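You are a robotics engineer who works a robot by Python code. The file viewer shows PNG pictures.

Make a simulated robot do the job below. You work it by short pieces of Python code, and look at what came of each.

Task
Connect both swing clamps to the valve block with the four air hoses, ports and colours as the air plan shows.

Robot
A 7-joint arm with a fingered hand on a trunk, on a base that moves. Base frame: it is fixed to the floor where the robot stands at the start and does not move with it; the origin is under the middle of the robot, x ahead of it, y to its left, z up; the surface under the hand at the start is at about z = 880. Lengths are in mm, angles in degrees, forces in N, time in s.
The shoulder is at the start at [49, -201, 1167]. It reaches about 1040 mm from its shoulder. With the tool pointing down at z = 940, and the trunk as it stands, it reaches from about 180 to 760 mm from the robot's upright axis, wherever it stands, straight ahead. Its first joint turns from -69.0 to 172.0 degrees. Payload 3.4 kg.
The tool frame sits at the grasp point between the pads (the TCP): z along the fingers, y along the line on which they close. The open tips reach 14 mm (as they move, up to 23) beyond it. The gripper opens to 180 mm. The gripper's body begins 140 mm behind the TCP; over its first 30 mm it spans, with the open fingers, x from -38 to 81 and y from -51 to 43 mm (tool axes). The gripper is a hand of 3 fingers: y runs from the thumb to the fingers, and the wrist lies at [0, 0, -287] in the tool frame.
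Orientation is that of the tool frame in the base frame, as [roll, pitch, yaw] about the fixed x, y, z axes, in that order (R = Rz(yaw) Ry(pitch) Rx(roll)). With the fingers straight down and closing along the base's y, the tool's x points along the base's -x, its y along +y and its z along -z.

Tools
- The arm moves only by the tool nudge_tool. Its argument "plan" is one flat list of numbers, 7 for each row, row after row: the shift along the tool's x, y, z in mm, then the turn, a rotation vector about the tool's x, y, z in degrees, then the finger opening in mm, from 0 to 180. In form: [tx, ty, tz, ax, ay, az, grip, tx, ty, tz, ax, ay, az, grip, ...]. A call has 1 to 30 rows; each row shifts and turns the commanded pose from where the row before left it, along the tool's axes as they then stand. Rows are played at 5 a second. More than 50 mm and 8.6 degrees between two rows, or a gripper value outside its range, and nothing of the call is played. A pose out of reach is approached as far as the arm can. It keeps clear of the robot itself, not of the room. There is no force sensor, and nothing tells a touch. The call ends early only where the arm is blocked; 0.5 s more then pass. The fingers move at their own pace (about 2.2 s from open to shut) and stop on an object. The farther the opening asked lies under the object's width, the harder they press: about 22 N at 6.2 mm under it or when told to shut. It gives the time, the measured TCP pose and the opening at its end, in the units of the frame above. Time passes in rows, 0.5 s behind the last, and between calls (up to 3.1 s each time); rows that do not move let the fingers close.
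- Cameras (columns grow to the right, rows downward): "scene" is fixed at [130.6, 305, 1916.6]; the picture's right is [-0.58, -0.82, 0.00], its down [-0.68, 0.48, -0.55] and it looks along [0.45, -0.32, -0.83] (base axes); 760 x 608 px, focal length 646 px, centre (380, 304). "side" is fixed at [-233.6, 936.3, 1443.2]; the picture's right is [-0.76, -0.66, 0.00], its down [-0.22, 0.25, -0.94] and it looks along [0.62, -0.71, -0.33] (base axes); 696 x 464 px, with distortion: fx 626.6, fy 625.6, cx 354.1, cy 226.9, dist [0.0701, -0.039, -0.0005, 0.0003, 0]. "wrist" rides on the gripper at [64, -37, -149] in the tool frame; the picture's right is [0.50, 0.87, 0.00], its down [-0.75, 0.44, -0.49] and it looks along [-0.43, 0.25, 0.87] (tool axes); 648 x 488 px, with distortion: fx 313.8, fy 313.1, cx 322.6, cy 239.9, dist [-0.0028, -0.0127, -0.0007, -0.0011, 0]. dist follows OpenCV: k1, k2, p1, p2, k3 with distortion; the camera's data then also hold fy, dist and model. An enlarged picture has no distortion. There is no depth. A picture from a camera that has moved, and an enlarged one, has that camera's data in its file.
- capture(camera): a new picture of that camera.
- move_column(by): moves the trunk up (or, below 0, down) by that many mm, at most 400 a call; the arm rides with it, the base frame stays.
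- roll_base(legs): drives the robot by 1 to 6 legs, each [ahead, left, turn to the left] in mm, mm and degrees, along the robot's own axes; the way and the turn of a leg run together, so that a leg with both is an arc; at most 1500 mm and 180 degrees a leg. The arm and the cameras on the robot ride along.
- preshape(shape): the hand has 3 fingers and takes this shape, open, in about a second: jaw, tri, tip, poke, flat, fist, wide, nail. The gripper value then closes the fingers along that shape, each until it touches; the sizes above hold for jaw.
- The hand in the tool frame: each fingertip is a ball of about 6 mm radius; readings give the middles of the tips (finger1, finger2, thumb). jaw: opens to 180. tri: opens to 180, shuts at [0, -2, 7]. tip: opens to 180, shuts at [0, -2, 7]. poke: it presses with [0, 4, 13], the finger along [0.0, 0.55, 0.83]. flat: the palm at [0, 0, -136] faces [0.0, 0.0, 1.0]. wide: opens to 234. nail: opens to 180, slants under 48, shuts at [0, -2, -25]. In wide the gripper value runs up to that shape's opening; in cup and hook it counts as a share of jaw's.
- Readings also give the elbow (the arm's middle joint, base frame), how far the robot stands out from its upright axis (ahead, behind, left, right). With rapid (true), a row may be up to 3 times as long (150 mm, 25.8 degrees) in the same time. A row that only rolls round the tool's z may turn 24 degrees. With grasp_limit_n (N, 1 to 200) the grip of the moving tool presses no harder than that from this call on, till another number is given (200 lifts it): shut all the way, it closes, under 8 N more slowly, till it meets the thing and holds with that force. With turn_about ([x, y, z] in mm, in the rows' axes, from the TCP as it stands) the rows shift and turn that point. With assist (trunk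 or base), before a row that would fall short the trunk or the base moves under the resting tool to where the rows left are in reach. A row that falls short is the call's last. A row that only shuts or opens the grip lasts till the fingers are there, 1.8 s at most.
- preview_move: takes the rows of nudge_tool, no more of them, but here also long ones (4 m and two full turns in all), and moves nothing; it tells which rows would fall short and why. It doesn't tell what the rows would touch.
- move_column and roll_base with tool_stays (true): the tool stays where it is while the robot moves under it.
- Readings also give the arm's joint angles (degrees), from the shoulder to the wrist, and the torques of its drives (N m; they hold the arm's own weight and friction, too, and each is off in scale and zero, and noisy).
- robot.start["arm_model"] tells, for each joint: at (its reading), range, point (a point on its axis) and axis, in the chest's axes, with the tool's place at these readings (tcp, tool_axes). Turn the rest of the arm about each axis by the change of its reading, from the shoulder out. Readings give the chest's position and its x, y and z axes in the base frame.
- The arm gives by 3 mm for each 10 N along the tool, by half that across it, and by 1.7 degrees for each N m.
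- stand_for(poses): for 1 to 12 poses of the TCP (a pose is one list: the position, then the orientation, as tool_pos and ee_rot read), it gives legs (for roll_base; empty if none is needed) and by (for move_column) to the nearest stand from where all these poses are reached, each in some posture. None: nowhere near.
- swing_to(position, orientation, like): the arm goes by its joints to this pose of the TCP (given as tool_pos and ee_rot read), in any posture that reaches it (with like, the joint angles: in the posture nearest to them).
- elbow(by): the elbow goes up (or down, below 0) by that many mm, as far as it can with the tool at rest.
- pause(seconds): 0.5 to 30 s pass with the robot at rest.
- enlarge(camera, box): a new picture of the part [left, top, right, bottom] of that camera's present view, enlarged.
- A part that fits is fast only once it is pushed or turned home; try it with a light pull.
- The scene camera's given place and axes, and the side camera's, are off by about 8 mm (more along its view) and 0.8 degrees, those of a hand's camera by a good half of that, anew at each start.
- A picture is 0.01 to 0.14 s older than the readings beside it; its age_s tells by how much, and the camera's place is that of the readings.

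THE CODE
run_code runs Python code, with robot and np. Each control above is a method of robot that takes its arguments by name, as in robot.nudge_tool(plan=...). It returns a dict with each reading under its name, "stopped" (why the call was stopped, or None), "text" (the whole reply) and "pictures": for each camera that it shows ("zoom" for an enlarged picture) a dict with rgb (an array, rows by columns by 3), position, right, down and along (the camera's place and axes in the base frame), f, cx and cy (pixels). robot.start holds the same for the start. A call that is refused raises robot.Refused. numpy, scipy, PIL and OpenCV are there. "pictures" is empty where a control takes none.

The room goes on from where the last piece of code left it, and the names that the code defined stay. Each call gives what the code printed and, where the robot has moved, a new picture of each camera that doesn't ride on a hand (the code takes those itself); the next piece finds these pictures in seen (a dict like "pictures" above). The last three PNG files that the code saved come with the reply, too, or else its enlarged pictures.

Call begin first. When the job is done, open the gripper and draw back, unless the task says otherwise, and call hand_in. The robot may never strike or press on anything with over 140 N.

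Request:
begin()

```text
The code runs in /workdir/runs/start0.
t: 0.0
tool_pos: [388.9, -216.8, 1210.3]
ee_rot: [179.8, 0.0, 180.0]
finger_gap: 179.9
shape: jaw
fingertips: [[83.4, 47.6, 7.4], [-82.7, 47.6, 7.0], [0.3, -96.8, 7.1]]
joint angles: [4.5, 146.1, 20.1, 105.7, -32.2, 86.8, 115.4]
joint torques: [7.29, 9.33, 5.89, -9.85, 1.06, 0.05, 0.07]
elbow: [86.0, -407.8, 1491.3]
trunk travel left (down, up): [-275.0, 267.0]
robot x, y, heading: [-1.0, 0.4, 0.1]
stands out: [481.0, 256.0, 239.0, 496.0]
chest position: [31.1, -4.0, 1168.6]
chest axes: [[0.9952, 0.0004, -0.0978], [0.0, 1.0, 0.0042], [0.0978, -0.0042, 0.9952]]
at 0 s; pictures: scene, side
```

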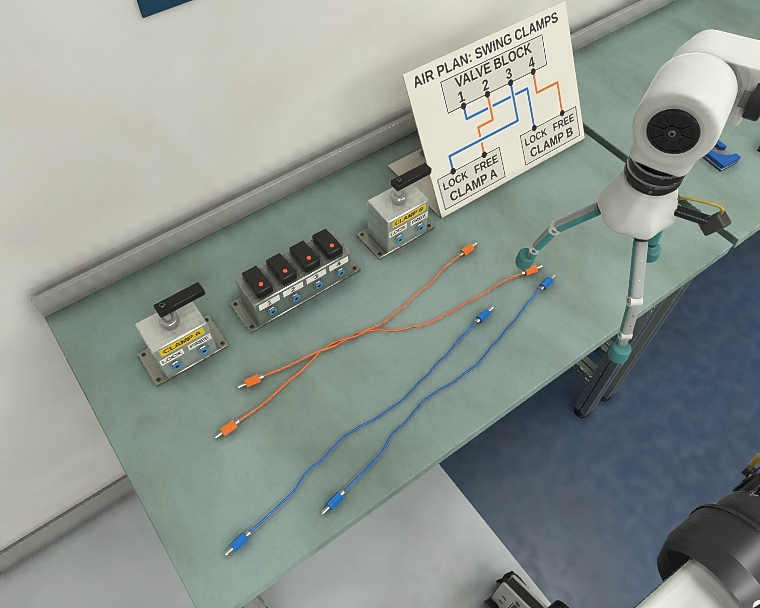

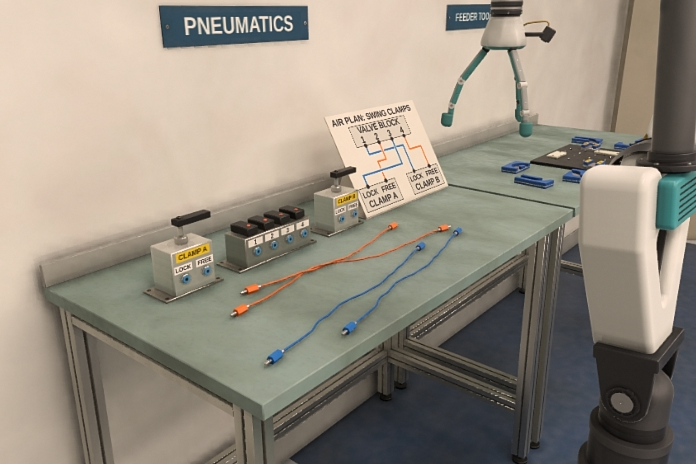

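```python
from PIL import Image
import cv2, json
print({k:v for k,v in robot.start.items() if k not in ('pictures','text')})
def save(p,name):
    Image.fromarray(p['rgb']).save(name)
r=robot.enlarge(camera='scene',box=[400,0,600,220]); save(r['pictures']['zoom'],'a.png')
r=robot.enlarge(camera='scene',box=[120,160,450,400]); save(r['pictures']['zoom'],'b.png')
r=robot.enlarge(camera='side',box=[130,160,380,320]); save(r['pictures']['zoom'],'c.png')
print({k:v for k,v in r['pictures']['zoom'].items() if k!='rgb'}, r['pictures']['zoom']['rgb'].shape)
```

```text
{'stopped': None, 't': 0.0, 'tool_pos': [388.9, -216.8, 1210.3], 'ee_rot': [179.8, 0.0, 180.0], 'finger_gap': 179.9, 'shape': 'jaw', 'fingertips': [[83.4, 47.6, 7.4], [-82.7, 47.6, 7.0], [0.3, -96.8, 7.1]], 'joint angles': [4.5, 146.1, 20.1, 105.7, -32.2, 86.8, 115.4], 'joint torques': [7.29, 9.33, 5.89, -9.85, 1.06, 0.05, 0.07], 'elbow': [86.0, -407.8, 1491.3], 'trunk travel left (down, up)': [-275.0, 267.0], 'robot x, y, heading': [-1.0, 0.4, 0.1], 'stands out': [481.0, 256.0, 239.0, 496.0], 'chest position': [31.1, -4.0, 1168.6], 'chest axes': [[0.9952, 0.0004, -0.0978], [0.0, 1.0, 0.0042], [0.0978, -0.0042, 0.9952]], 'arm_model': {'at': [4.51, 146.09, 20.11, 105.71, -32.24, 86.76, 115.35], 'range': [[-66.0, 170.0], [-23.0, 147.0], [-147.0, 147.0], [2.0, 144.0], [-164.0, 164.0], [-115.0, 115.0], [-172.0, 172.0]], 'point': [[17.4, -121.1, 0.9], [17.4, -196.0, 1.2], [9.7, -260.0, 97.0], [21.1, -400.2, 329.0], [129.9, -366.5, 360.5], [320.2, -203.7, 364.8], [325.7, -204.1, 310.0]], 'axis': [[-0.0004, -1.0, 0.0042], [-0.9967, 0.0001, -0.0807], [-0.0672, -0.5544, 0.8295], [-0.3846, 0.7816, 0.4912], [0.9044, 0.4255, 0.0312], [-0.4238, 0.9044, -0.049], [0.1001, -0.007, -0.995]], 'slides': [False, False, False, False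, False, False, False], 'tcp': [348.9, -205.7, 79.0], 'tool_axes': [[-0.995, 0.0018, -0.1001], [0.0025, 1.0, -0.0068], [0.1001, -0.007, -0.995]]}}
{'position': array([-233.6,  936.3, 1443.2]), 'right': array([-0.755 , -0.6557,  0.    ]), 'down': array([-0.2169,  0.2497, -0.9437]), 'along': array([ 0.6188, -0.7125, -0.3308]), 'f': 1756.9, 'cx': 623.4, 'cy': 193.1, 'age_s': 0.11} (460, 696, 3)
at 0 s; pictures: a.png, b.png, c.png
```

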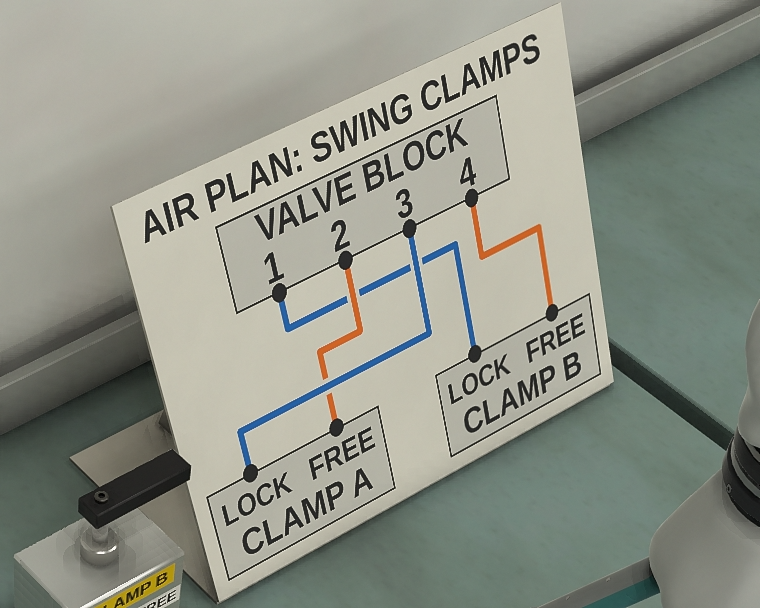

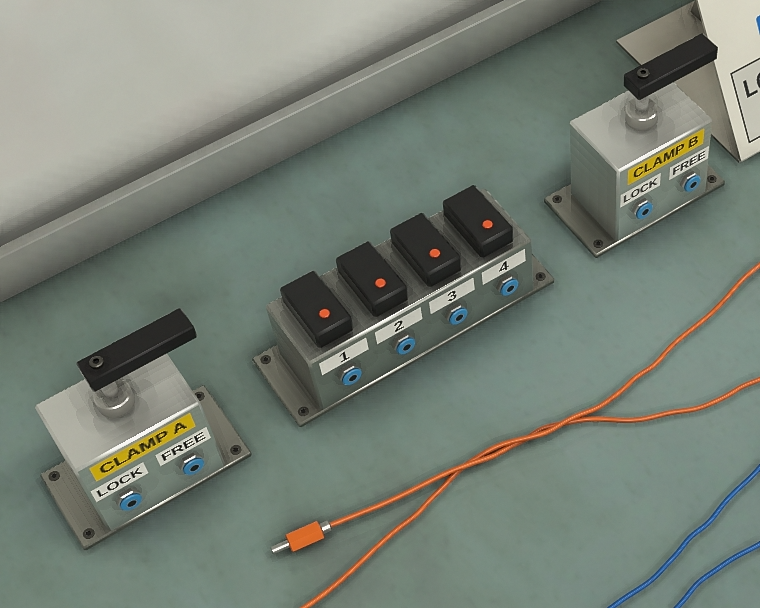

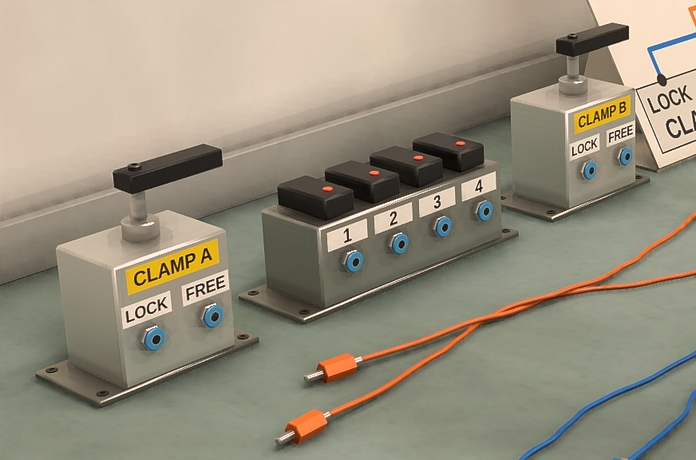

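```python
def zoom(cam,box,name=None):
    r=robot.enlarge(camera=cam,box=[int(b) for b in box]); p=r['pictures']['zoom']
    if name: save(p,name)
    return p
z1=zoom('scene',[200,330,325,455],'a.png')
z2=zoom('scene',[440,225,570,335],'b.png')
z3=zoom('scene',[290,290,430,380],'c.png')
for z in (z1,z2,z3): print({k:v for k,v in z.items() if k!='rgb'}, z['rgb'].shape)
print({k:v for k,v in robot.start['pictures']['side'].items() if k!='rgb'})
print({k:v for k,v in robot.start['pictures']['scene'].items() if k!='rgb'})
```

```text
{'position': array([ 130.6,  305. , 1916.6]), 'right': array([-0.5774, -0.8164,  0.    ]), 'down': array([-0.681 ,  0.4817, -0.5516]), 'along': array([ 0.4503, -0.3185, -0.8341]), 'f': 3144.3, 'cx': 951.5, 'cy': -126.5, 'age_s': 0.092} (608, 760, 3)
{'position': array([ 130.6,  305. , 1916.6]), 'right': array([-0.5774, -0.8164,  0.    ]), 'down': array([-0.681 ,  0.4817, -0.5516]), 'along': array([ 0.4503, -0.3185, -0.8341]), 'f': 3573.1, 'cx': -310.9, 'cy': 436.7, 'age_s': 0.092} (608, 760, 3)
{'position': array([ 130.6,  305. , 1916.6]), 'right': array([-0.5774, -0.8164,  0.    ]), 'down': array([-0.681 ,  0.4817, -0.5516]), 'along': array([ 0.4503, -0.3185, -0.8341]), 'f': 3509.3, 'cx': 488.6, 'cy': 135.7, 'age_s': 0.092} (608, 760, 3)
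{'position': array([-233.6,  936.3, 1443.2]), 'right': array([-0.755 , -0.6557,  0.    ]), 'down': array([-0.2169,  0.2497, -0.9437]), 'along': array([ 0.6188, -0.7125, -0.3308]), 'f': 626.6, 'cx': 354.1, 'cy': 226.9, 'fy': 625.6, 'dist': array([ 0.0701, -0.039 , -0.0005,  0.0003,  0.    ]), 'model': 'radial', 'age_s': 0.11}
{'position': array([ 130.6,  305. , 1916.6]), 'right': array([-0.5774, -0.8164,  0.    ]), 'down': array([-0.681 ,  0.4817, -0.5516]), 'along': array([ 0.4503, -0.3185, -0.8341]), 'f': 646.4, 'cx': 380.0, 'cy': 304.0, 'age_s': 0.092}
at 0 s; pictures: a.png, b.png, c.png
```

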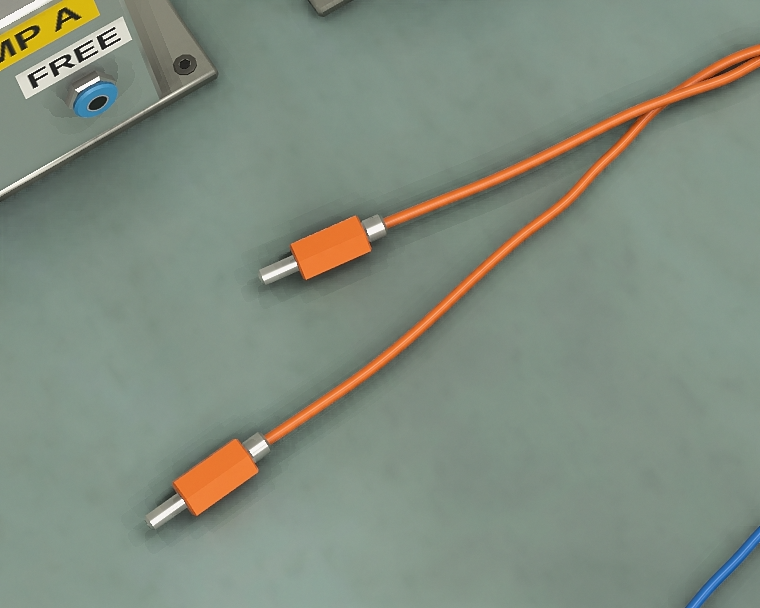

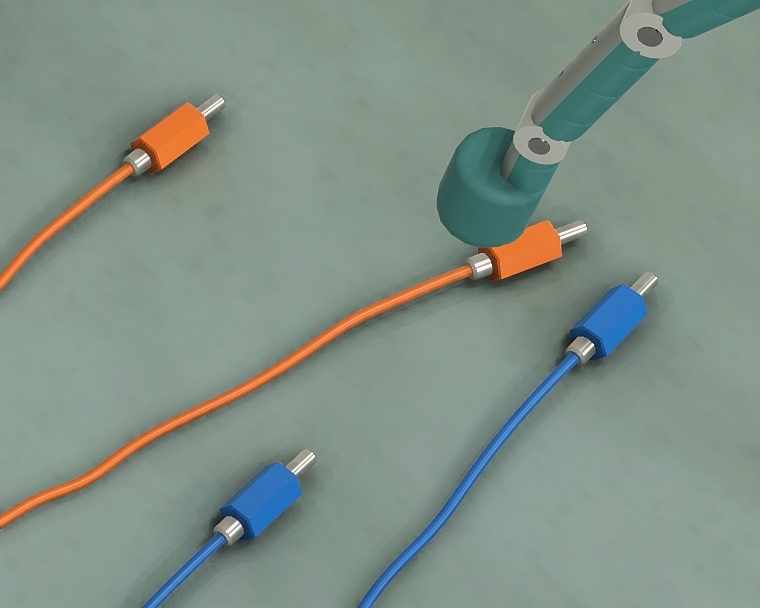

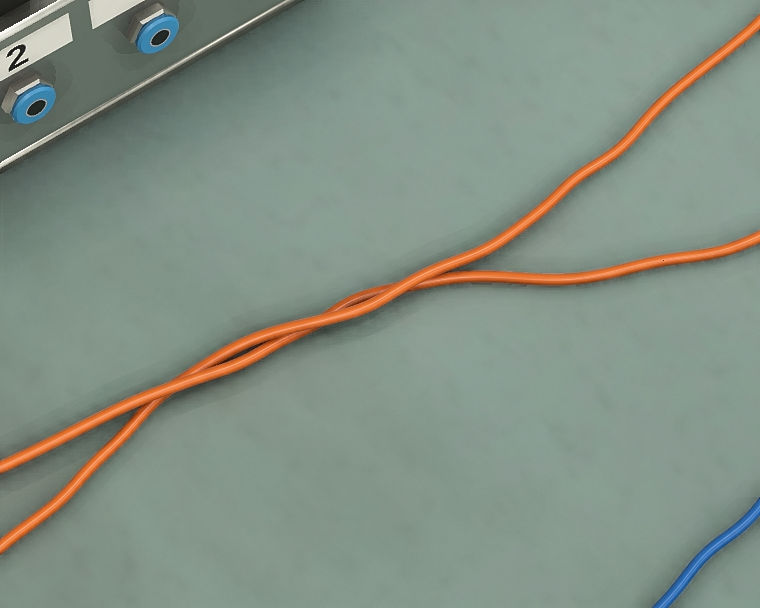

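```python
from scipy.spatial.transform import Rotation as Rot
np.set_printoptions(precision=1,suppress=True,linewidth=160)
def ray(p,u,v):
    if 'dist' in p and p.get('dist') is not None:
        K=np.array([[p['f'],0,p['cx']],[0,p.get('fy',p['f']),p['cy']],[0,0,1.]])
        x,y=cv2.undistortPoints(np.array([[[u,v]]],float),K,np.array(p['dist'],float))[0,0]
    else:
        x=(u-p['cx'])/p['f']; y=(v-p['cy'])/p['f']
    d=x*np.array(p['right'])+y*np.array(p['down'])+np.array(p['along'])
    return np.array(p['position'],float), d/np.linalg.norm(d)
def onz(p,u,v,z):
    o,d=ray(p,u,v); return o+d*(z-o[2])/d[2]
def tri(rays):
    A=np.zeros((3,3));b=np.zeros(3)
    for o,d in rays:
        M=np.eye(3)-np.outer(d,d);A+=M;b+=M@o
    X=np.linalg.solve(A,b)
    return X,np.array([np.linalg.norm(np.cross(X-o,d)) for o,d in rays])
def proj(p,X):
    d=np.array(X,float)-np.array(p['position'])
    c=np.array([d@p['right'],d@p['down'],d@p['along']])
    if 'dist' in p and p.get('dist') is not None:
        K=np.array([[p['f'],0,p['cx']],[0,p.get('fy',p['f']),p['cy']],[0,0,1.]])
        return cv2.projectPoints(c[None],np.zeros(3),np.zeros(3),K,np.array(p['dist'],float))[0][0,0]
    return np.array([p['f']*c[0]/c[2]+p['cx'],p['f']*c[1]/c[2]+p['cy']])
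zs=zoom('scene',[120,160,450,400]); zd=zoom('side',[130,160,380,320])
ps={'AL':((131,502),(156,339)),'AF':((194,467),(213,317)),'1':((351,377),(355,262)),'2':((406,346),(401,244)),'3':((459,316),(444,228)),'4':((510,287),(486,211)),'BL':((645,211),(591,171)),'BF':((693,184),(627,157))}
for k,(a,b) in ps.items():
    print(k,*tri([ray(zs,*a),ray(zd,*b)]))
S=robot.start['pictures']['scene'];D=robot.start['pictures']['side']
pl={'o1':((250,381),(251,289)),'o2':((228,428),(240,310)),'o3':((468,248),(391,226)),'o4':((531,270),(443,228)),'b1':((238,542),(275,356)),'b2':((334,501),(350,327)),'b3':((484,316),(420,246)),'b4':((547,283),(457,231))}
for k,(a,b) in pl.items():
    print(k,*tri([ray(S,*a),ray(D,*b)]), onz(S,*a,888))
for nm,a in {'table BL':(45,316),'front1':(248,605),'front2':(590,355),'right':(735,243),'right back':(586,128),'plan L':(443,217),'plan R':(584,138)}.items(): print(nm,onz(S,*a,880))
z3=zoom('scene',[310,305,400,365],'a.png')
z3=zoom('side',[270,235,370,295],'b.png')
```

```text
AL [762.3 289.8 932.4] [3.5 3.5]
AF [763.4 238.5 931.9] [4.7 4.7]
1 [764.5 101.2 933.9] [5.2 5.2]
2 [765.1  51.2 934.3] [5.9 5.9]
3 [766.6   1.2 933.5] [6.6 6.6]
4 [766.2 -47.7 935.2] [6.9 6.9]
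BL [ 767.3 -183.8  936.2] [8.2 8.2]
BF [ 767.4 -234.3  937. ] [8.6 8.6]
o1 [679.7 197.8 903.7] [3.2 3.2] [685.4 194.2 888. ]
o2 [625.  270.4 902.4] [3.5 3.5] [629.  267.7 888. ]
o3 [ 694.5 -295.7  904.8] [11.2 11.2] [ 694.  -311.6  888. ]
o4 [ 577.6 -358.1  910.5] [9.5 9.5] [ 579.4 -378.   888. ]
b1 [450.  343.2 905.7] [1.5 1.5] [454.3 342.9 888. ]
b2 [418.6 192.2 907.8] [2.8 2.8] [421.9 188.4 888. ]
b3 [ 549.5 -216.4  909.3] [8.8 8.8] [ 550.6 -232.1  888. ]
b4 [ 537.4 -361.2  911.1] [10. 10.] [ 538.  -381.9  888. ]
table BL [1035.3  444.4  880. ]
front1 [369.2 373.9 880. ]
front2 [ 377.4 -339.6  880. ]
right [ 392.3 -771.7  880. ]
right back [ 815.3 -770.9  880. ]
plan L [ 793.2 -326.5  880. ]
plan R [ 793.7 -742.7  880. ]
at 0 s; pictures: a.png, b.png
```

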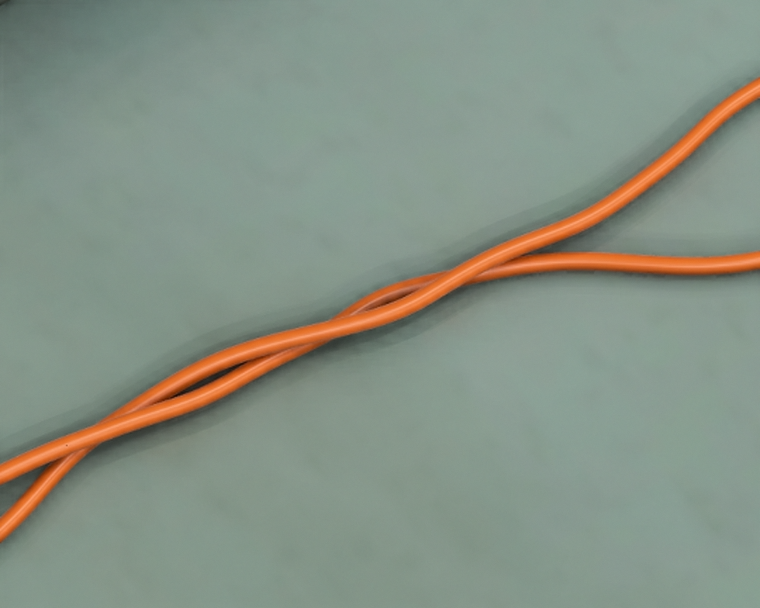

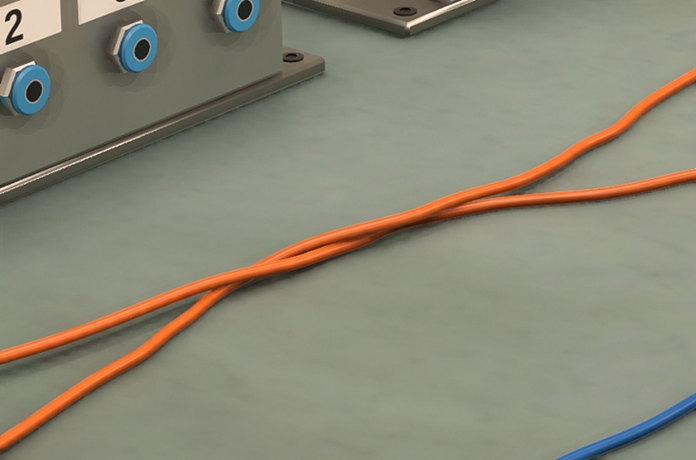

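```python
import time
def show(r,keys=('t','tool_pos','ee_rot','finger_gap','fingertips','joint angles','stopped')):
    print({k:r.get(k) for k in keys})
for g in (60,30,16):
    r=robot.nudge_tool(plan=[0,0,0,0,0,0,g]*3); show(r)
print(r['text'])
p=robot.capture(camera='wrist')['pictures']['wrist']; save(p,'a.png')
print({k:v for k,v in p.items() if k!='rgb'})
zoom('side',[430,0,590,150],'b.png')
zoom('scene',[520,140,740,360],'c.png')
```

```text
{'t': 3.4, 'tool_pos': [387.3, -215.7, 1210.5], 'ee_rot': [179.8, -0.1, 180.0], 'finger_gap': 59.8, 'fingertips': [[30.6, 17.9, 7.4], [-31.4, 18.2, 7.0], [0.1, -36.1, 7.4]], 'joint angles': [4.6, 146.1, 20.2, 105.8, -32.1, 86.8, 115.4], 'stopped': None}
{'t': 4.8, 'tool_pos': [387.3, -215.7, 1210.5], 'ee_rot': [179.8, -0.1, 180.0], 'finger_gap': 28.1, 'fingertips': [[17.8, 10.7, 6.8], [-17.7, 10.1, 6.9], [0.3, -20.2, 8.5]], 'joint angles': [4.6, 146.1, 20.2, 105.8, -32.1, 86.8, 115.4], 'stopped': None}
{'t': 5.9, 'tool_pos': [387.3, -215.7, 1210.5], 'ee_rot': [179.8, -0.1, 180.0], 'finger_gap': 15.5, 'fingertips': [[12.2, 7.6, 6.8], [-11.6, 7.5, 7.3], [0.2, -13.4, 6.6]], 'joint angles': [4.6, 146.1, 20.2, 105.8, -32.1, 86.8, 115.4], 'stopped': None}
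t: 5.9
tool_pos: [387.3, -215.7, 1210.5]
ee_rot: [179.8, -0.1, 180.0]
finger_gap: 15.5
shape: jaw
fingertips: [[12.2, 7.6, 6.8], [-11.6, 7.5, 7.3], [0.2, -13.4, 6.6]]
joint angles: [4.6, 146.1, 20.2, 105.8, -32.1, 86.8, 115.4]
joint torques: [7.57, 9.42, 6.0, -9.65, 1.09, 0.04, 0.09]
elbow: [86.0, -407.8, 1491.3]
joints allow a turn about the tool's z of: [50.0, -310.0]
trunk travel left (down, up): [-275.0, 267.0]
robot x, y, heading: [-1.0, 0.4, 0.1]
stands out: [460.0, 256.0, 239.0, 496.0]
chest position: [31.1, -4.0, 1168.6]
chest axes: [[0.9952, 0.0004, -0.0979], [0.0, 1.0, 0.0042], [0.0979, -0.0042, 0.9952]]
{'position': array([ 323.9, -251.5, 1360.7]), 'right': array([-0.5,  0.9,  0. ]), 'down': array([0.8, 0.4, 0.5]), 'along': array([ 0.4,  0.2, -0.9]), 'f': 313.8, 'cx': 322.6, 'cy': 239.9, 'fy': 313.1, 'dist': array([-0., -0., -0., -0.,  0.]), 'model': 'radial', 'age_s': 0.106}
at 6 s; pictures: scene, side, a.png, b.png, c.png
```

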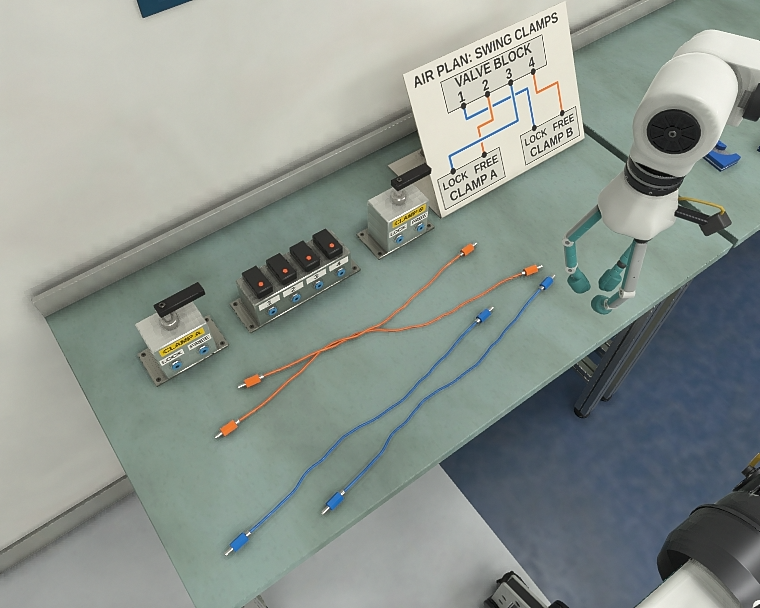

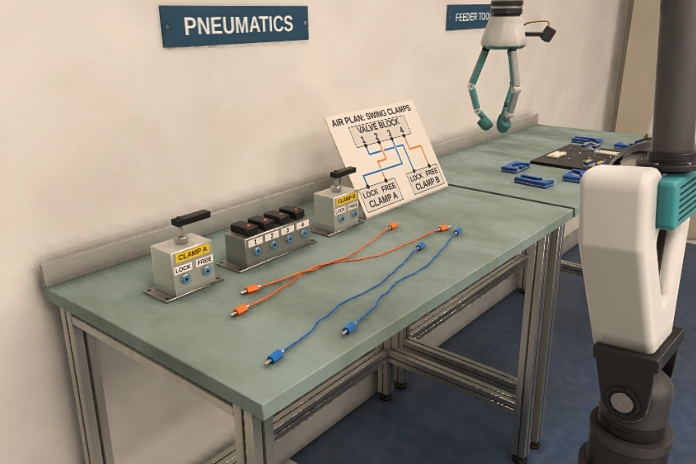

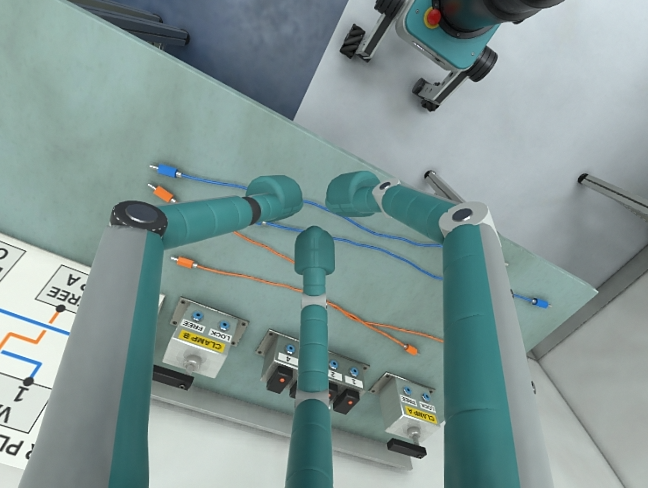

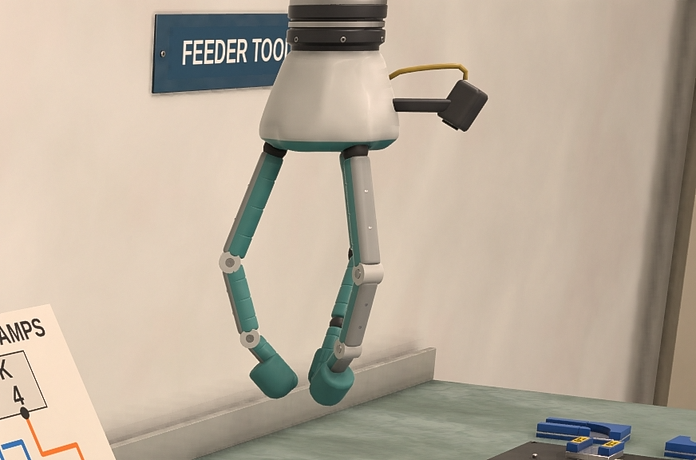

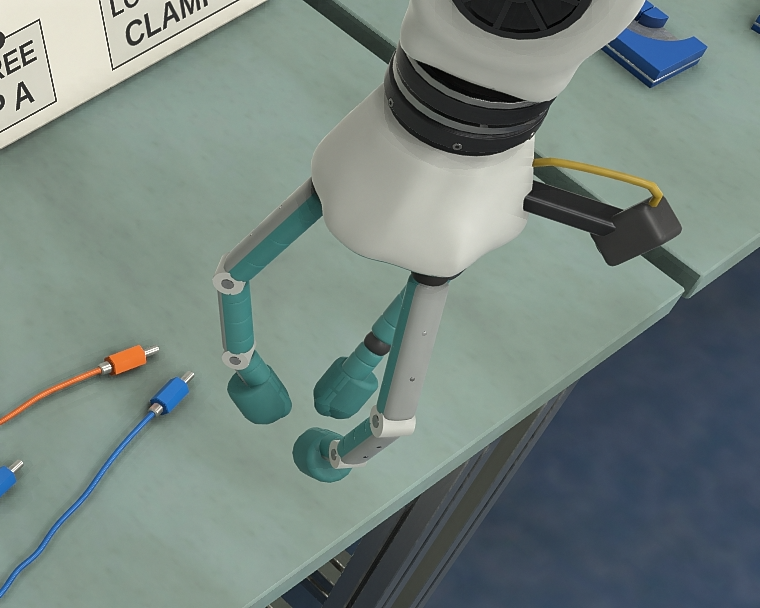

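```python
def tile(ps,name,cols=2,size=None):
    ims=[p['rgb'] if isinstance(p,dict) else p for p in ps]
    if size: ims=[cv2.resize(i,size,interpolation=cv2.INTER_AREA) for i in ims]
    h=max(i.shape[0] for i in ims); w=max(i.shape[1] for i in ims)
    rows=(len(ims)+cols-1)//cols
    out=np.zeros((rows*h,cols*w,3),np.uint8)
    for k,i in enumerate(ims):
        out[(k//cols)*h:(k//cols)*h+i.shape[0],(k%cols)*w:(k%cols)*w+i.shape[1]]=i
    Image.fromarray(out).save(name)
W=[];Sd=[]
for sh in ('jaw','tip','nail'):
    if sh!='jaw': robot.preshape(shape=sh)
    for g in (20,0):
        r=robot.nudge_tool(plan=[0,0,0,0,0,0,g]*4); print(sh,g,r['finger_gap'],r['fingertips'])
        W.append(zoom('wrist',[214,130,414,300])); Sd.append(zoom('side',[455,70,545,140]))
tile(W,'a.png',2,(520,392)); tile(Sd,'b.png',2,(520,344))
```

```text
jaw 20 19.6 [[13.8, 8.0, 7.0], [-14.6, 7.4, 7.0], [0.0, -16.3, 7.2]]
jaw 0 0.1 [[4.0, 4.2, 7.3], [-4.1, 4.1, 7.5], [-0.1, -2.1, 5.5]]
tip 20 20.0 [[13.6, 8.4, 8.0], [-14.4, 7.9, 6.9], [-0.5, -16.3, 6.8]]
tip 0 0.0 [[3.9, 2.9, 7.6], [-3.9, 3.1, 8.0], [-0.2, -3.3, 5.2]]
nail 20 20.2 [[14.1, 7.6, -25.0], [-14.5, 7.2, -24.6], [0.4, -17.3, -24.8]]
nail 0 0.0 [[4.0, 3.1, -25.4], [-4.0, 2.8, -25.0], [0.2, -3.8, -26.1]]
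at 21 s; pictures: scene, side, a.png, b.png
```

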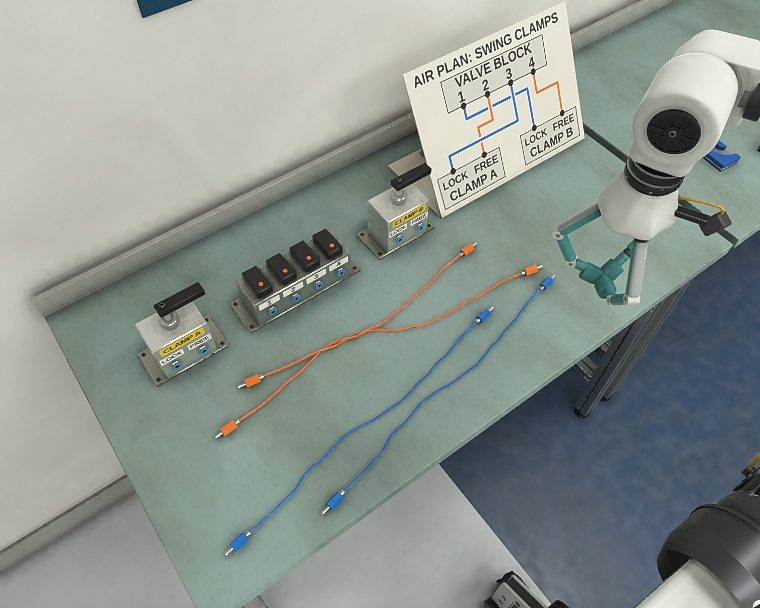

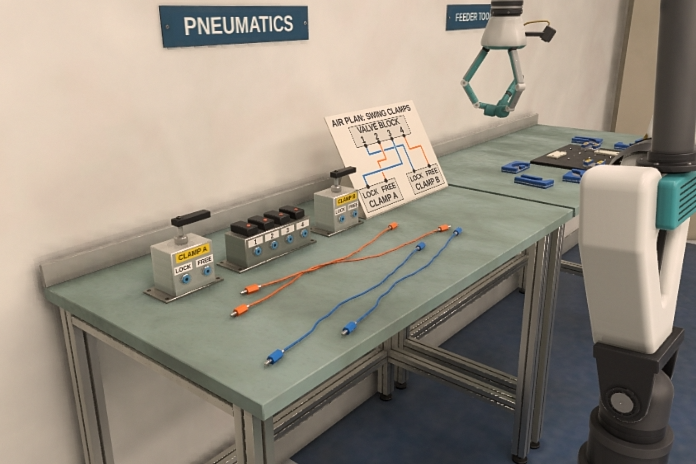

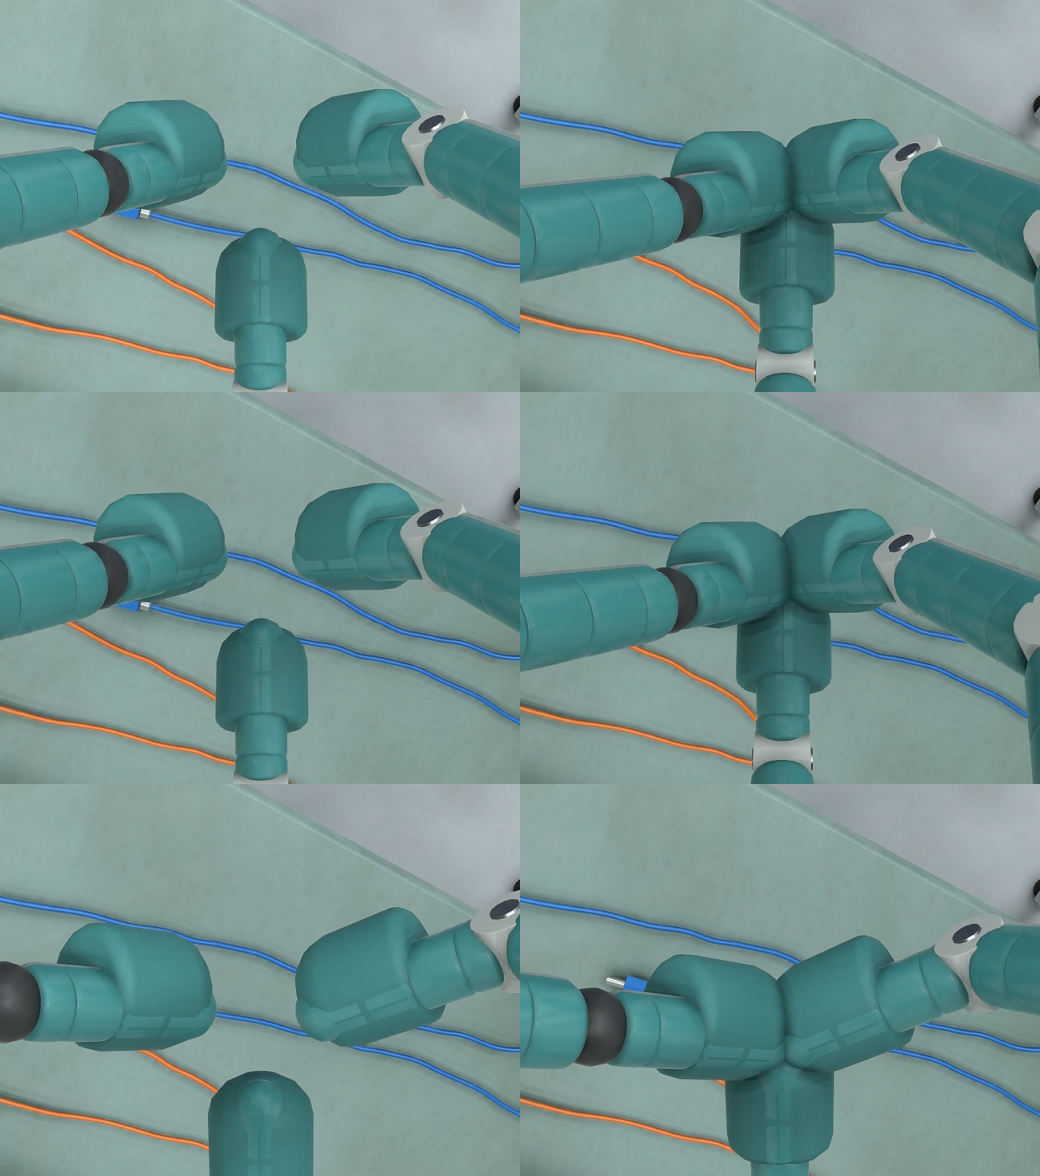

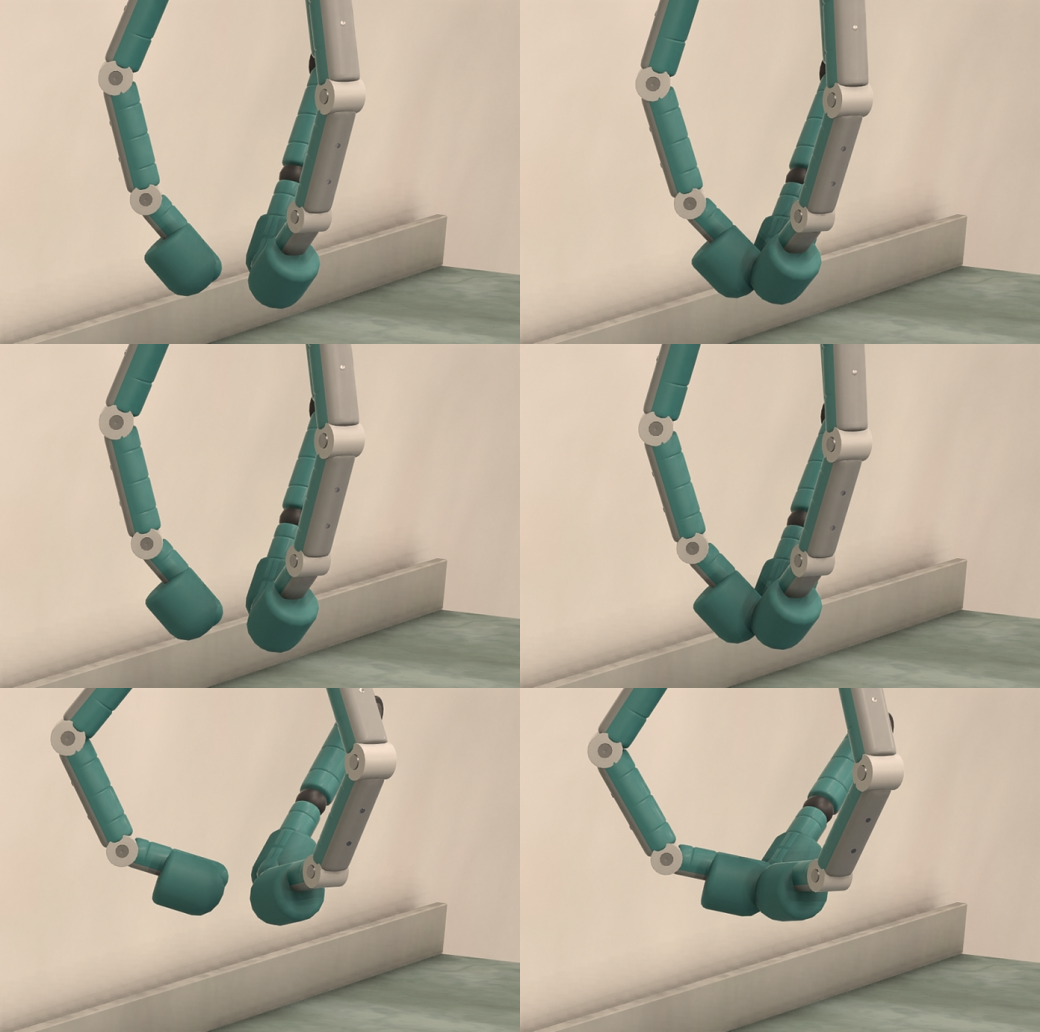

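```python
def Rm(rpy): return Rot.from_euler('xyz',rpy,degrees=True).as_matrix()
def rpy(R): return Rot.from_matrix(R).as_euler('xyz',degrees=True)
def Rz(a): return Rot.from_euler('z',a,degrees=True).as_matrix()
def Ry(a): return Rot.from_euler('y',a,degrees=True).as_matrix()
def Rx(a): return Rot.from_euler('x',a,degrees=True).as_matrix()
R0=np.diag([-1.,1,-1])
class St: pass
st=St()
def upd(r,sync=False):
    st.r=r; st.p=np.array(r['tool_pos'],float); st.R=Rm(r['ee_rot'])
    if sync: st.cp=st.p.copy(); st.cR=st.R.copy()
    return r
def rows_to(p0,R0_,p1,R1,g,step=40,astep=8):
    rv=Rot.from_matrix(R0_.T@R1).as_rotvec()
    n=int(max(1,np.ceil(np.linalg.norm(p1-p0)/step),np.ceil(np.degrees(np.linalg.norm(rv))/astep)))
    rows=[];Rc=R0_.copy();dR=Rot.from_rotvec(rv/n).as_matrix()
    for i in range(n):
        rows.append(list(Rc.T@((p1-p0)/n))+list(np.degrees(rv/n))+[g]); Rc=Rc@dR
    return rows
def play(rows,**kw):
    r=None
    for i in range(0,len(rows),30):
        ch=rows[i:i+30]
        r=robot.nudge_tool(plan=[float(x) for row in ch for x in row],**kw)
        for row in ch:
            st.cp=st.cp+st.cR@np.array(row[:3]); st.cR=st.cR@Rot.from_rotvec(np.radians(row[3:6])).as_matrix()
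        upd(r)
        if r['stopped'] or 'short' in r['text']:
            print('!!',r['stopped'],[l for l in r['text'].split('\n') if 'short' in l]); upd(r,True); st.bad=True; return r
    st.bad=False
    return r
def go(p=None,R=None,g=None,step=40,astep=8,hold=0,**kw):
    p=st.cp.copy() if p is None else np.array(p,float); R=st.cR.copy() if R is None else R
    if g is not None: st.g=g
    rows=rows_to(st.cp,st.cR,p,R,st.g,step,astep)+[[0]*6+[st.g]]*hold
    return play(rows,**kw)
def rel(d,**kw): return go(st.cp+np.array(d,float),**kw)
def grip(g,n=3,**kw):
    st.g=g; return play([[0]*6+[g]]*n,**kw)
def stat():
    e=np.degrees(Rot.from_matrix(st.R@st.cR.T).as_rotvec())
    print('t',st.r['t'],'p',st.p,'rpy',np.array(st.r['ee_rot']),'err',st.p-st.cp,e,'gap',st.r['finger_gap'],'tips',st.r['fingertips'],'q',st.r['joint angles'])
def wr(name=None):
    p=robot.capture(camera='wrist')['pictures']['wrist']
    if name: save(p,name)
    return p
def zoomat(cam,X,half,name=None,base=None):
    b=base or (wr() if cam=='wrist' else robot.start['pictures'][cam])
    u,v=proj(b,X); H,W_=b['rgb'].shape[:2]; hv=half*H/W_
    u=np.clip(u,half,W_-half); v=np.clip(v,hv,H-hv)
    return zoom(cam,[round(u-half),round(v-hv),round(u+half),round(v+hv)],name)
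upd(robot.preshape(shape='jaw'),True); st.g=180
grip(20,2); stat()
print(robot.stand_for(poses=[[745,290,930,180,0,180],[745,-234,930,180,0,180],[450,343,900,180,0,180],[540,-380,900,180,0,180]]))
```

```text
t 25.0 p [ 387.3 -215.7 1210.5] rpy [179.8  -0.1 180. ] err [0.  0.1 0. ] [0. 0. 0.] gap 18.5 tips [[14.2, 7.7, 6.9], [-14.1, 7.4, 7.1], [0.1, -15.9, 7.4]] q [4.6, 146.1, 20.2, 105.8, -32.1, 86.8, 115.4]
{'stopped': None, 'text': 'legs: [[150.0, 225.0, 0.0]]\nby: 0.0', 'legs': [[150.0, 225.0, 0.0]], 'by': 0.0, 'pictures': {}}
at 25 s; pictures: scene, side
```

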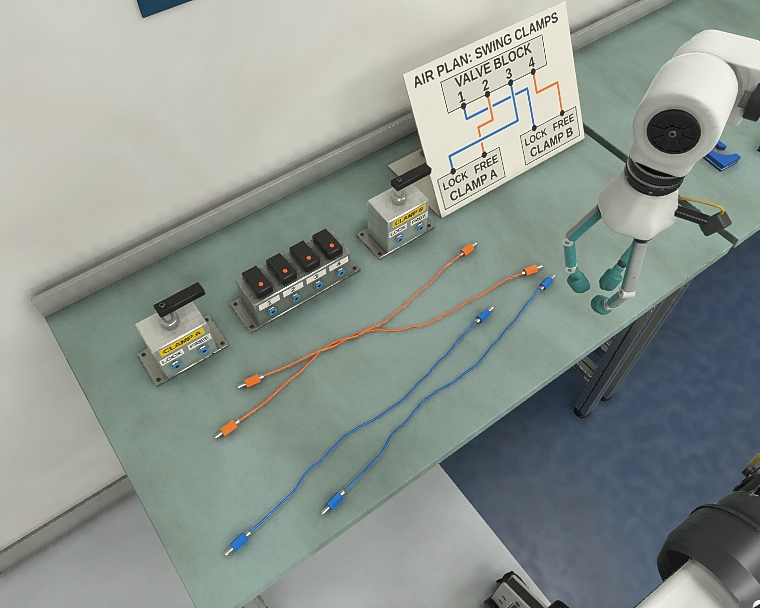

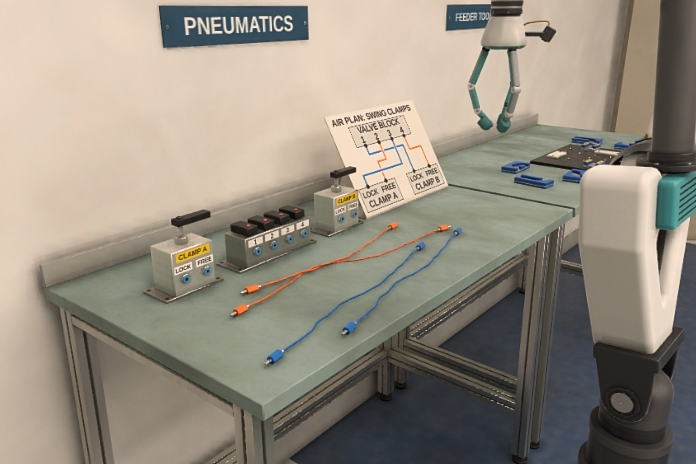

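```python
go([520,50,1130],Rz(-19)@R0,hold=1); stat()
pz=zoomat('side',st.p+[0,0,15],45,'a.png')
print({k:v for k,v in pz.items() if k!='rgb'})
w=wr('b.png')
for t in st.r['fingertips']: print(proj(pz,st.p+st.R@np.array(t)))
```

```text
!! None ['out of reach, approached as far as the arm can: row 5 (row 5: joint 2 at its end (1 is at the shoulder); short by 21.0 mm and 1.0 degrees)']
t 27.0 p [ 459.7  -66.3 1164.3] rpy [179.6   0.2 169.3] err [0. 0. 0.] [0. 0. 0.] gap 18.6 tips [[14.2, 7.7, 6.9], [-14.3, 7.9, 7.7], [0.1, -15.9, 7.4]] q [-47.6, 147.0, 83.0, 93.1, -58.7, 101.2, 162.1]
{'position': array([-233.6,  936.3, 1443.2]), 'right': array([-0.8, -0.7,  0. ]), 'down': array([-0.2,  0.2, -0.9]), 'along': array([ 0.6, -0.7, -0.3]), 'f': 4804.8, 'cx': -171.2, 'cy': 819.0, 'age_s': 0.104}
[365.8 324.9]
[287.8 307.5]
[392.9 304.1]
at 27 s; pictures: scene, side, a.png, b.png
```

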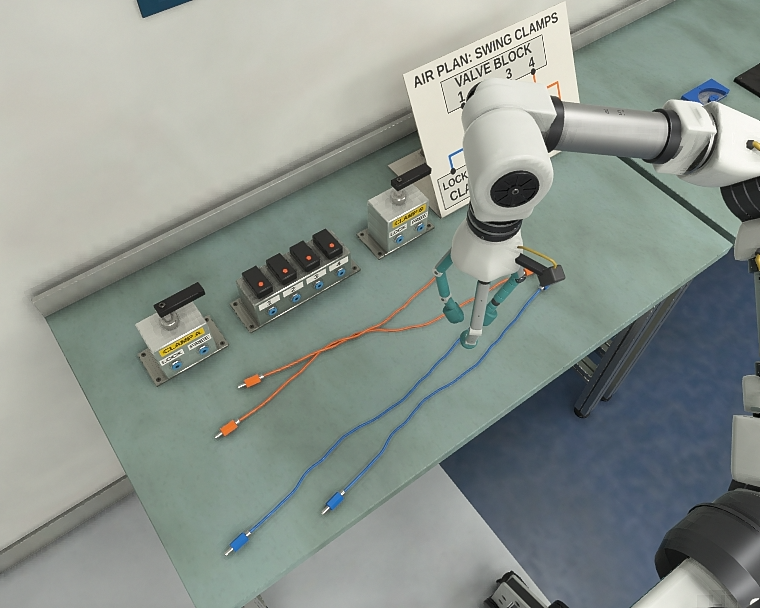

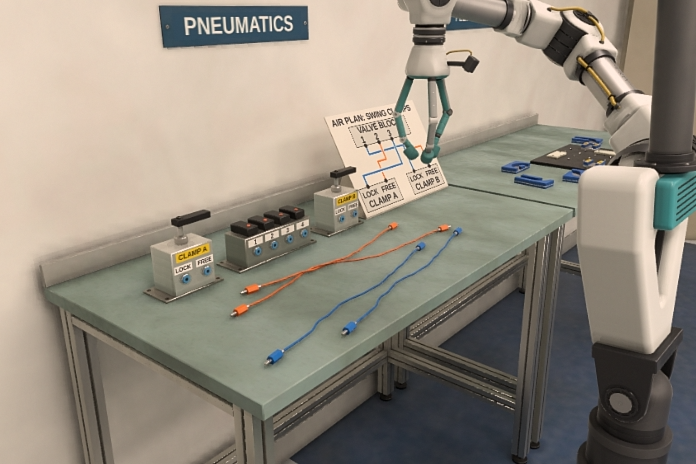

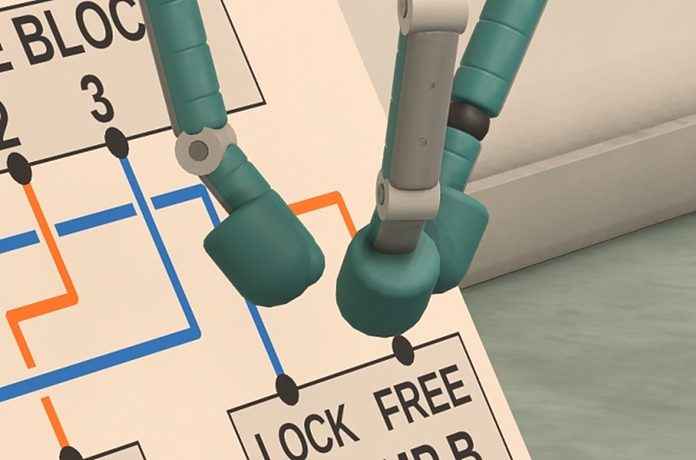

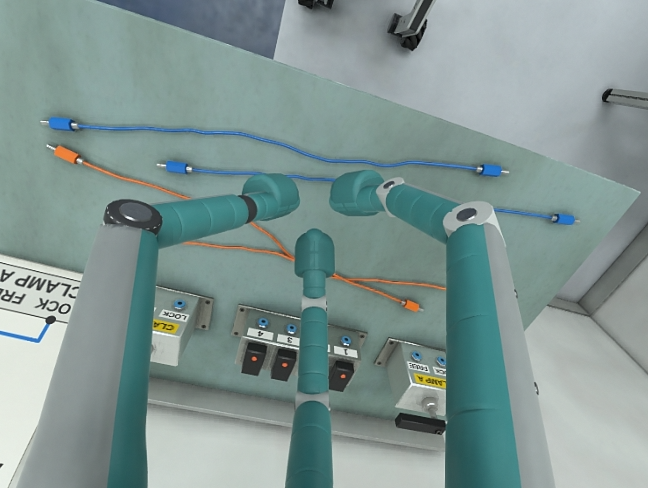

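```python
AM=robot.start['arm_model']
qa=np.array(AM['at']);qr=np.array(AM['range']);PT=np.array(AM['point']);AX=np.array(AM['axis']);AX/=np.linalg.norm(AX,axis=1)[:,None]
TA=np.array(AM['tool_axes']).T
def fk(q,cpos,cax):
    R=np.eye(3);t=np.zeros(3);pts=[]
    for i in range(7):
        pts.append(R@PT[i]+t)
        Ri=Rot.from_rotvec(AX[i]*np.radians(q[i]-qa[i])).as_matrix()
        t=t+R@(PT[i]-Ri@PT[i]);R=R@Ri
    C=np.array(cax).T
    return C@(R@np.array(AM['tcp'])+t)+cpos, C@R@TA, [C@p+cpos for p in pts]
p,R,pts=fk(st.r['joint angles'],np.array(st.r['chest position']),st.r['chest axes'])
print(p,rpy(R),st.p,st.r['ee_rot'],pts[3],st.r['elbow']); print(st.r['text'])
from scipy.optimize import least_squares
def ik(p,R,cpos,cax,q0,w=0.02,qn=None):
    mid=qr.mean(1) if qn is None else np.array(qn,float);half=(qr[:,1]-qr[:,0])/2
    def f(q):
        pp,RR,_=fk(q,cpos,cax)
        return np.r_[pp-p,300*Rot.from_matrix(RR@R.T).as_rotvec(),w*100*((q-mid)/half)**3]
    s=least_squares(f,np.clip(q0,qr[:,0]+1,qr[:,1]-1),bounds=(qr[:,0],qr[:,1]))
    return s.x,np.linalg.norm(s.fun[:6])
cax=st.r['chest axes']
for dz in (0,130,250):
  for P in ([745,290,930],[745,0,930],[745,-234,930],[450,343,900],[540,-380,900]):
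    c=np.array([31+130,200,1168+dz])
    q,e=ik(np.array(P,float),R0,c,cax,np.array([60,50,0,80,0,60,0.]))
    print(dz,P,q,round(e,1),fk(q,c,cax)[2][3])
```

```text
[ 459.1  -61.8 1167.3] [179.9   0.4 169.3] [ 459.7  -66.3 1164.3] [179.6, 0.2, 169.3] [ 326.5 -383.6 1368.1] [319.4, -383.1, 1365.2]
t: 27.0
tool_pos: [459.7, -66.3, 1164.3]
ee_rot: [179.6, 0.2, 169.3]
finger_gap: 18.6
shape: jaw
fingertips: [[14.2, 7.7, 6.9], [-14.3, 7.9, 7.7], [0.1, -15.9, 7.4]]
joint angles: [-47.6, 147.0, 83.0, 93.1, -58.7, 101.2, 162.1]
joint torques: [15.55, 3.06, 9.68, -5.62, 1.18, 0.05, 0.08]
elbow: [319.4, -383.1, 1365.2]
out of reach, approached as far as the arm can: row 5 (row 5: joint 2 at its end (1 is at the shoulder); short by 21.0 mm and 1.0 degrees)
joints allow a turn about the tool's z of: [10.0, -330.0]
trunk travel left (down, up): [-275.0, 267.0]
robot x, y, heading: [-1.0, 0.4, 0.1]
stands out: [568.0, 256.0, 239.0, 464.0]
chest position: [34.2, -4.8, 1168.8]
chest axes: [[0.995, 0.0005, -0.1001], [-0.0001, 1.0, 0.0036], [0.1001, -0.0036, 0.995]]
0 [745, 290, 930] [ 107.9    7.1 -104.5   61.9  -73.    84.6  142.4] 0.0 [ 557.   -12.7 1241.4]
0 [745, 0, 930] [ 108.3   42.8 -102.9   79.6  -80.1   87.6  125.5] 0.0 [ 476.1 -234.6 1226.8]
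0 [745, -234, 930] [-45.3 131.3  25.7  69.4 -53.5  71.6  90.2] 0.0 [ 402.1 -275.8 1311.2]
0 [450, 343, 900] [  69.3    3.4  -63.3  103.6 -108.6  115.   172. ] 63.1 [ 530.8    9.5 1008.7]
0 [540, -380, 900] [  8.2 112.1 -25.1  89.8 -66.2  69.4  80. ] 0.0 [ 201.7 -357.7 1300.2]
130 [745, 290, 930] [ 93.3   7.  -99.6  60.5 -87.1  80.3 143.4] 0.0 [ 563.8  -11.8 1275.8]
130 [745, 0, 930] [ 92.5  42.8 -97.1  78.6 -90.4  80.5 126. ] 0.0 [ 482.  -233.9 1276.2]
130 [745, -234, 930] [-57.1 133.7  20.9  69.1 -48.7  56.5  88.1] 0.0 [ 436.  -266.2 1395.8]
130 [450, 343, 900] [  51.8    4.1  -65.6  107.2 -129.7  115.   172. ] 17.2 [ 466.1    5.7 1039. ]
130 [540, -380, 900] [ -7.9 101.  -16.5  86.8 -75.9  61.1  82.8] 0.0 [ 223.5 -375.5 1352.3]
250 [745, 290, 930] [ 79.8   4.5 -94.6  52.3 -99.2  75.9 139.7] 0.0 [ 549.3    5.9 1309.1]
250 [745, 0, 930] [ 78.3  39.5 -91.8  71.6 -98.9  73.7 123.5] 0.0 [ 481.  -216.4 1321.7]
250 [745, -234, 930] [ 74.3  54.7 -86.1  58.5 -93.4  72.   94. ] 0.0 [ 410.9 -291.6 1328.7]
250 [450, 343, 900] [  48.1    7.   -76.   100.2 -136.2  101.8  172. ] 0.0 [ 444.8  -12.3 1137.5]
250 [540, -380, 900] [ 37.2  83.3 -61.   77.9 -89.6  60.2  82.7] 0.0 [ 229.7 -375.1 1363.4]
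at 27 s; pictures: none, as the robot has not moved
```

```python
for uv in [(410,42),(318,6),(606,95)]:
    print(uv,onz(w,*uv,0),onz(w,*uv,60))
zoom('side',[330,200,696,464],'a.png')
zoom('scene',[400,330,760,608],'b.png')
for uv in [(487,605),(500,575),(580,415)]:
    print(uv,onz(S,*uv,0),onz(S,*uv,120))
```

```text
(410, 42) [227.8 189.    0. ] [235.1 176.2  60. ]
(318, 6) [ 238.  -153.7    0. ] [ 244.9 -150.9   60. ]
(606, 95) [121.6 992.3   0. ] [133.8 942.8  60. ]
(487, 605) [196.7 -97.9   0. ] [192.5 -72.7 120. ]
(500, 575) [ 234.2 -177.3    0. ] [ 227.7 -147.1  120. ]
(580, 415) [ 449.8 -702.8    0. ] [ 429.8 -639.7  120. ]
at 27 s; pictures: a.png, b.png
```

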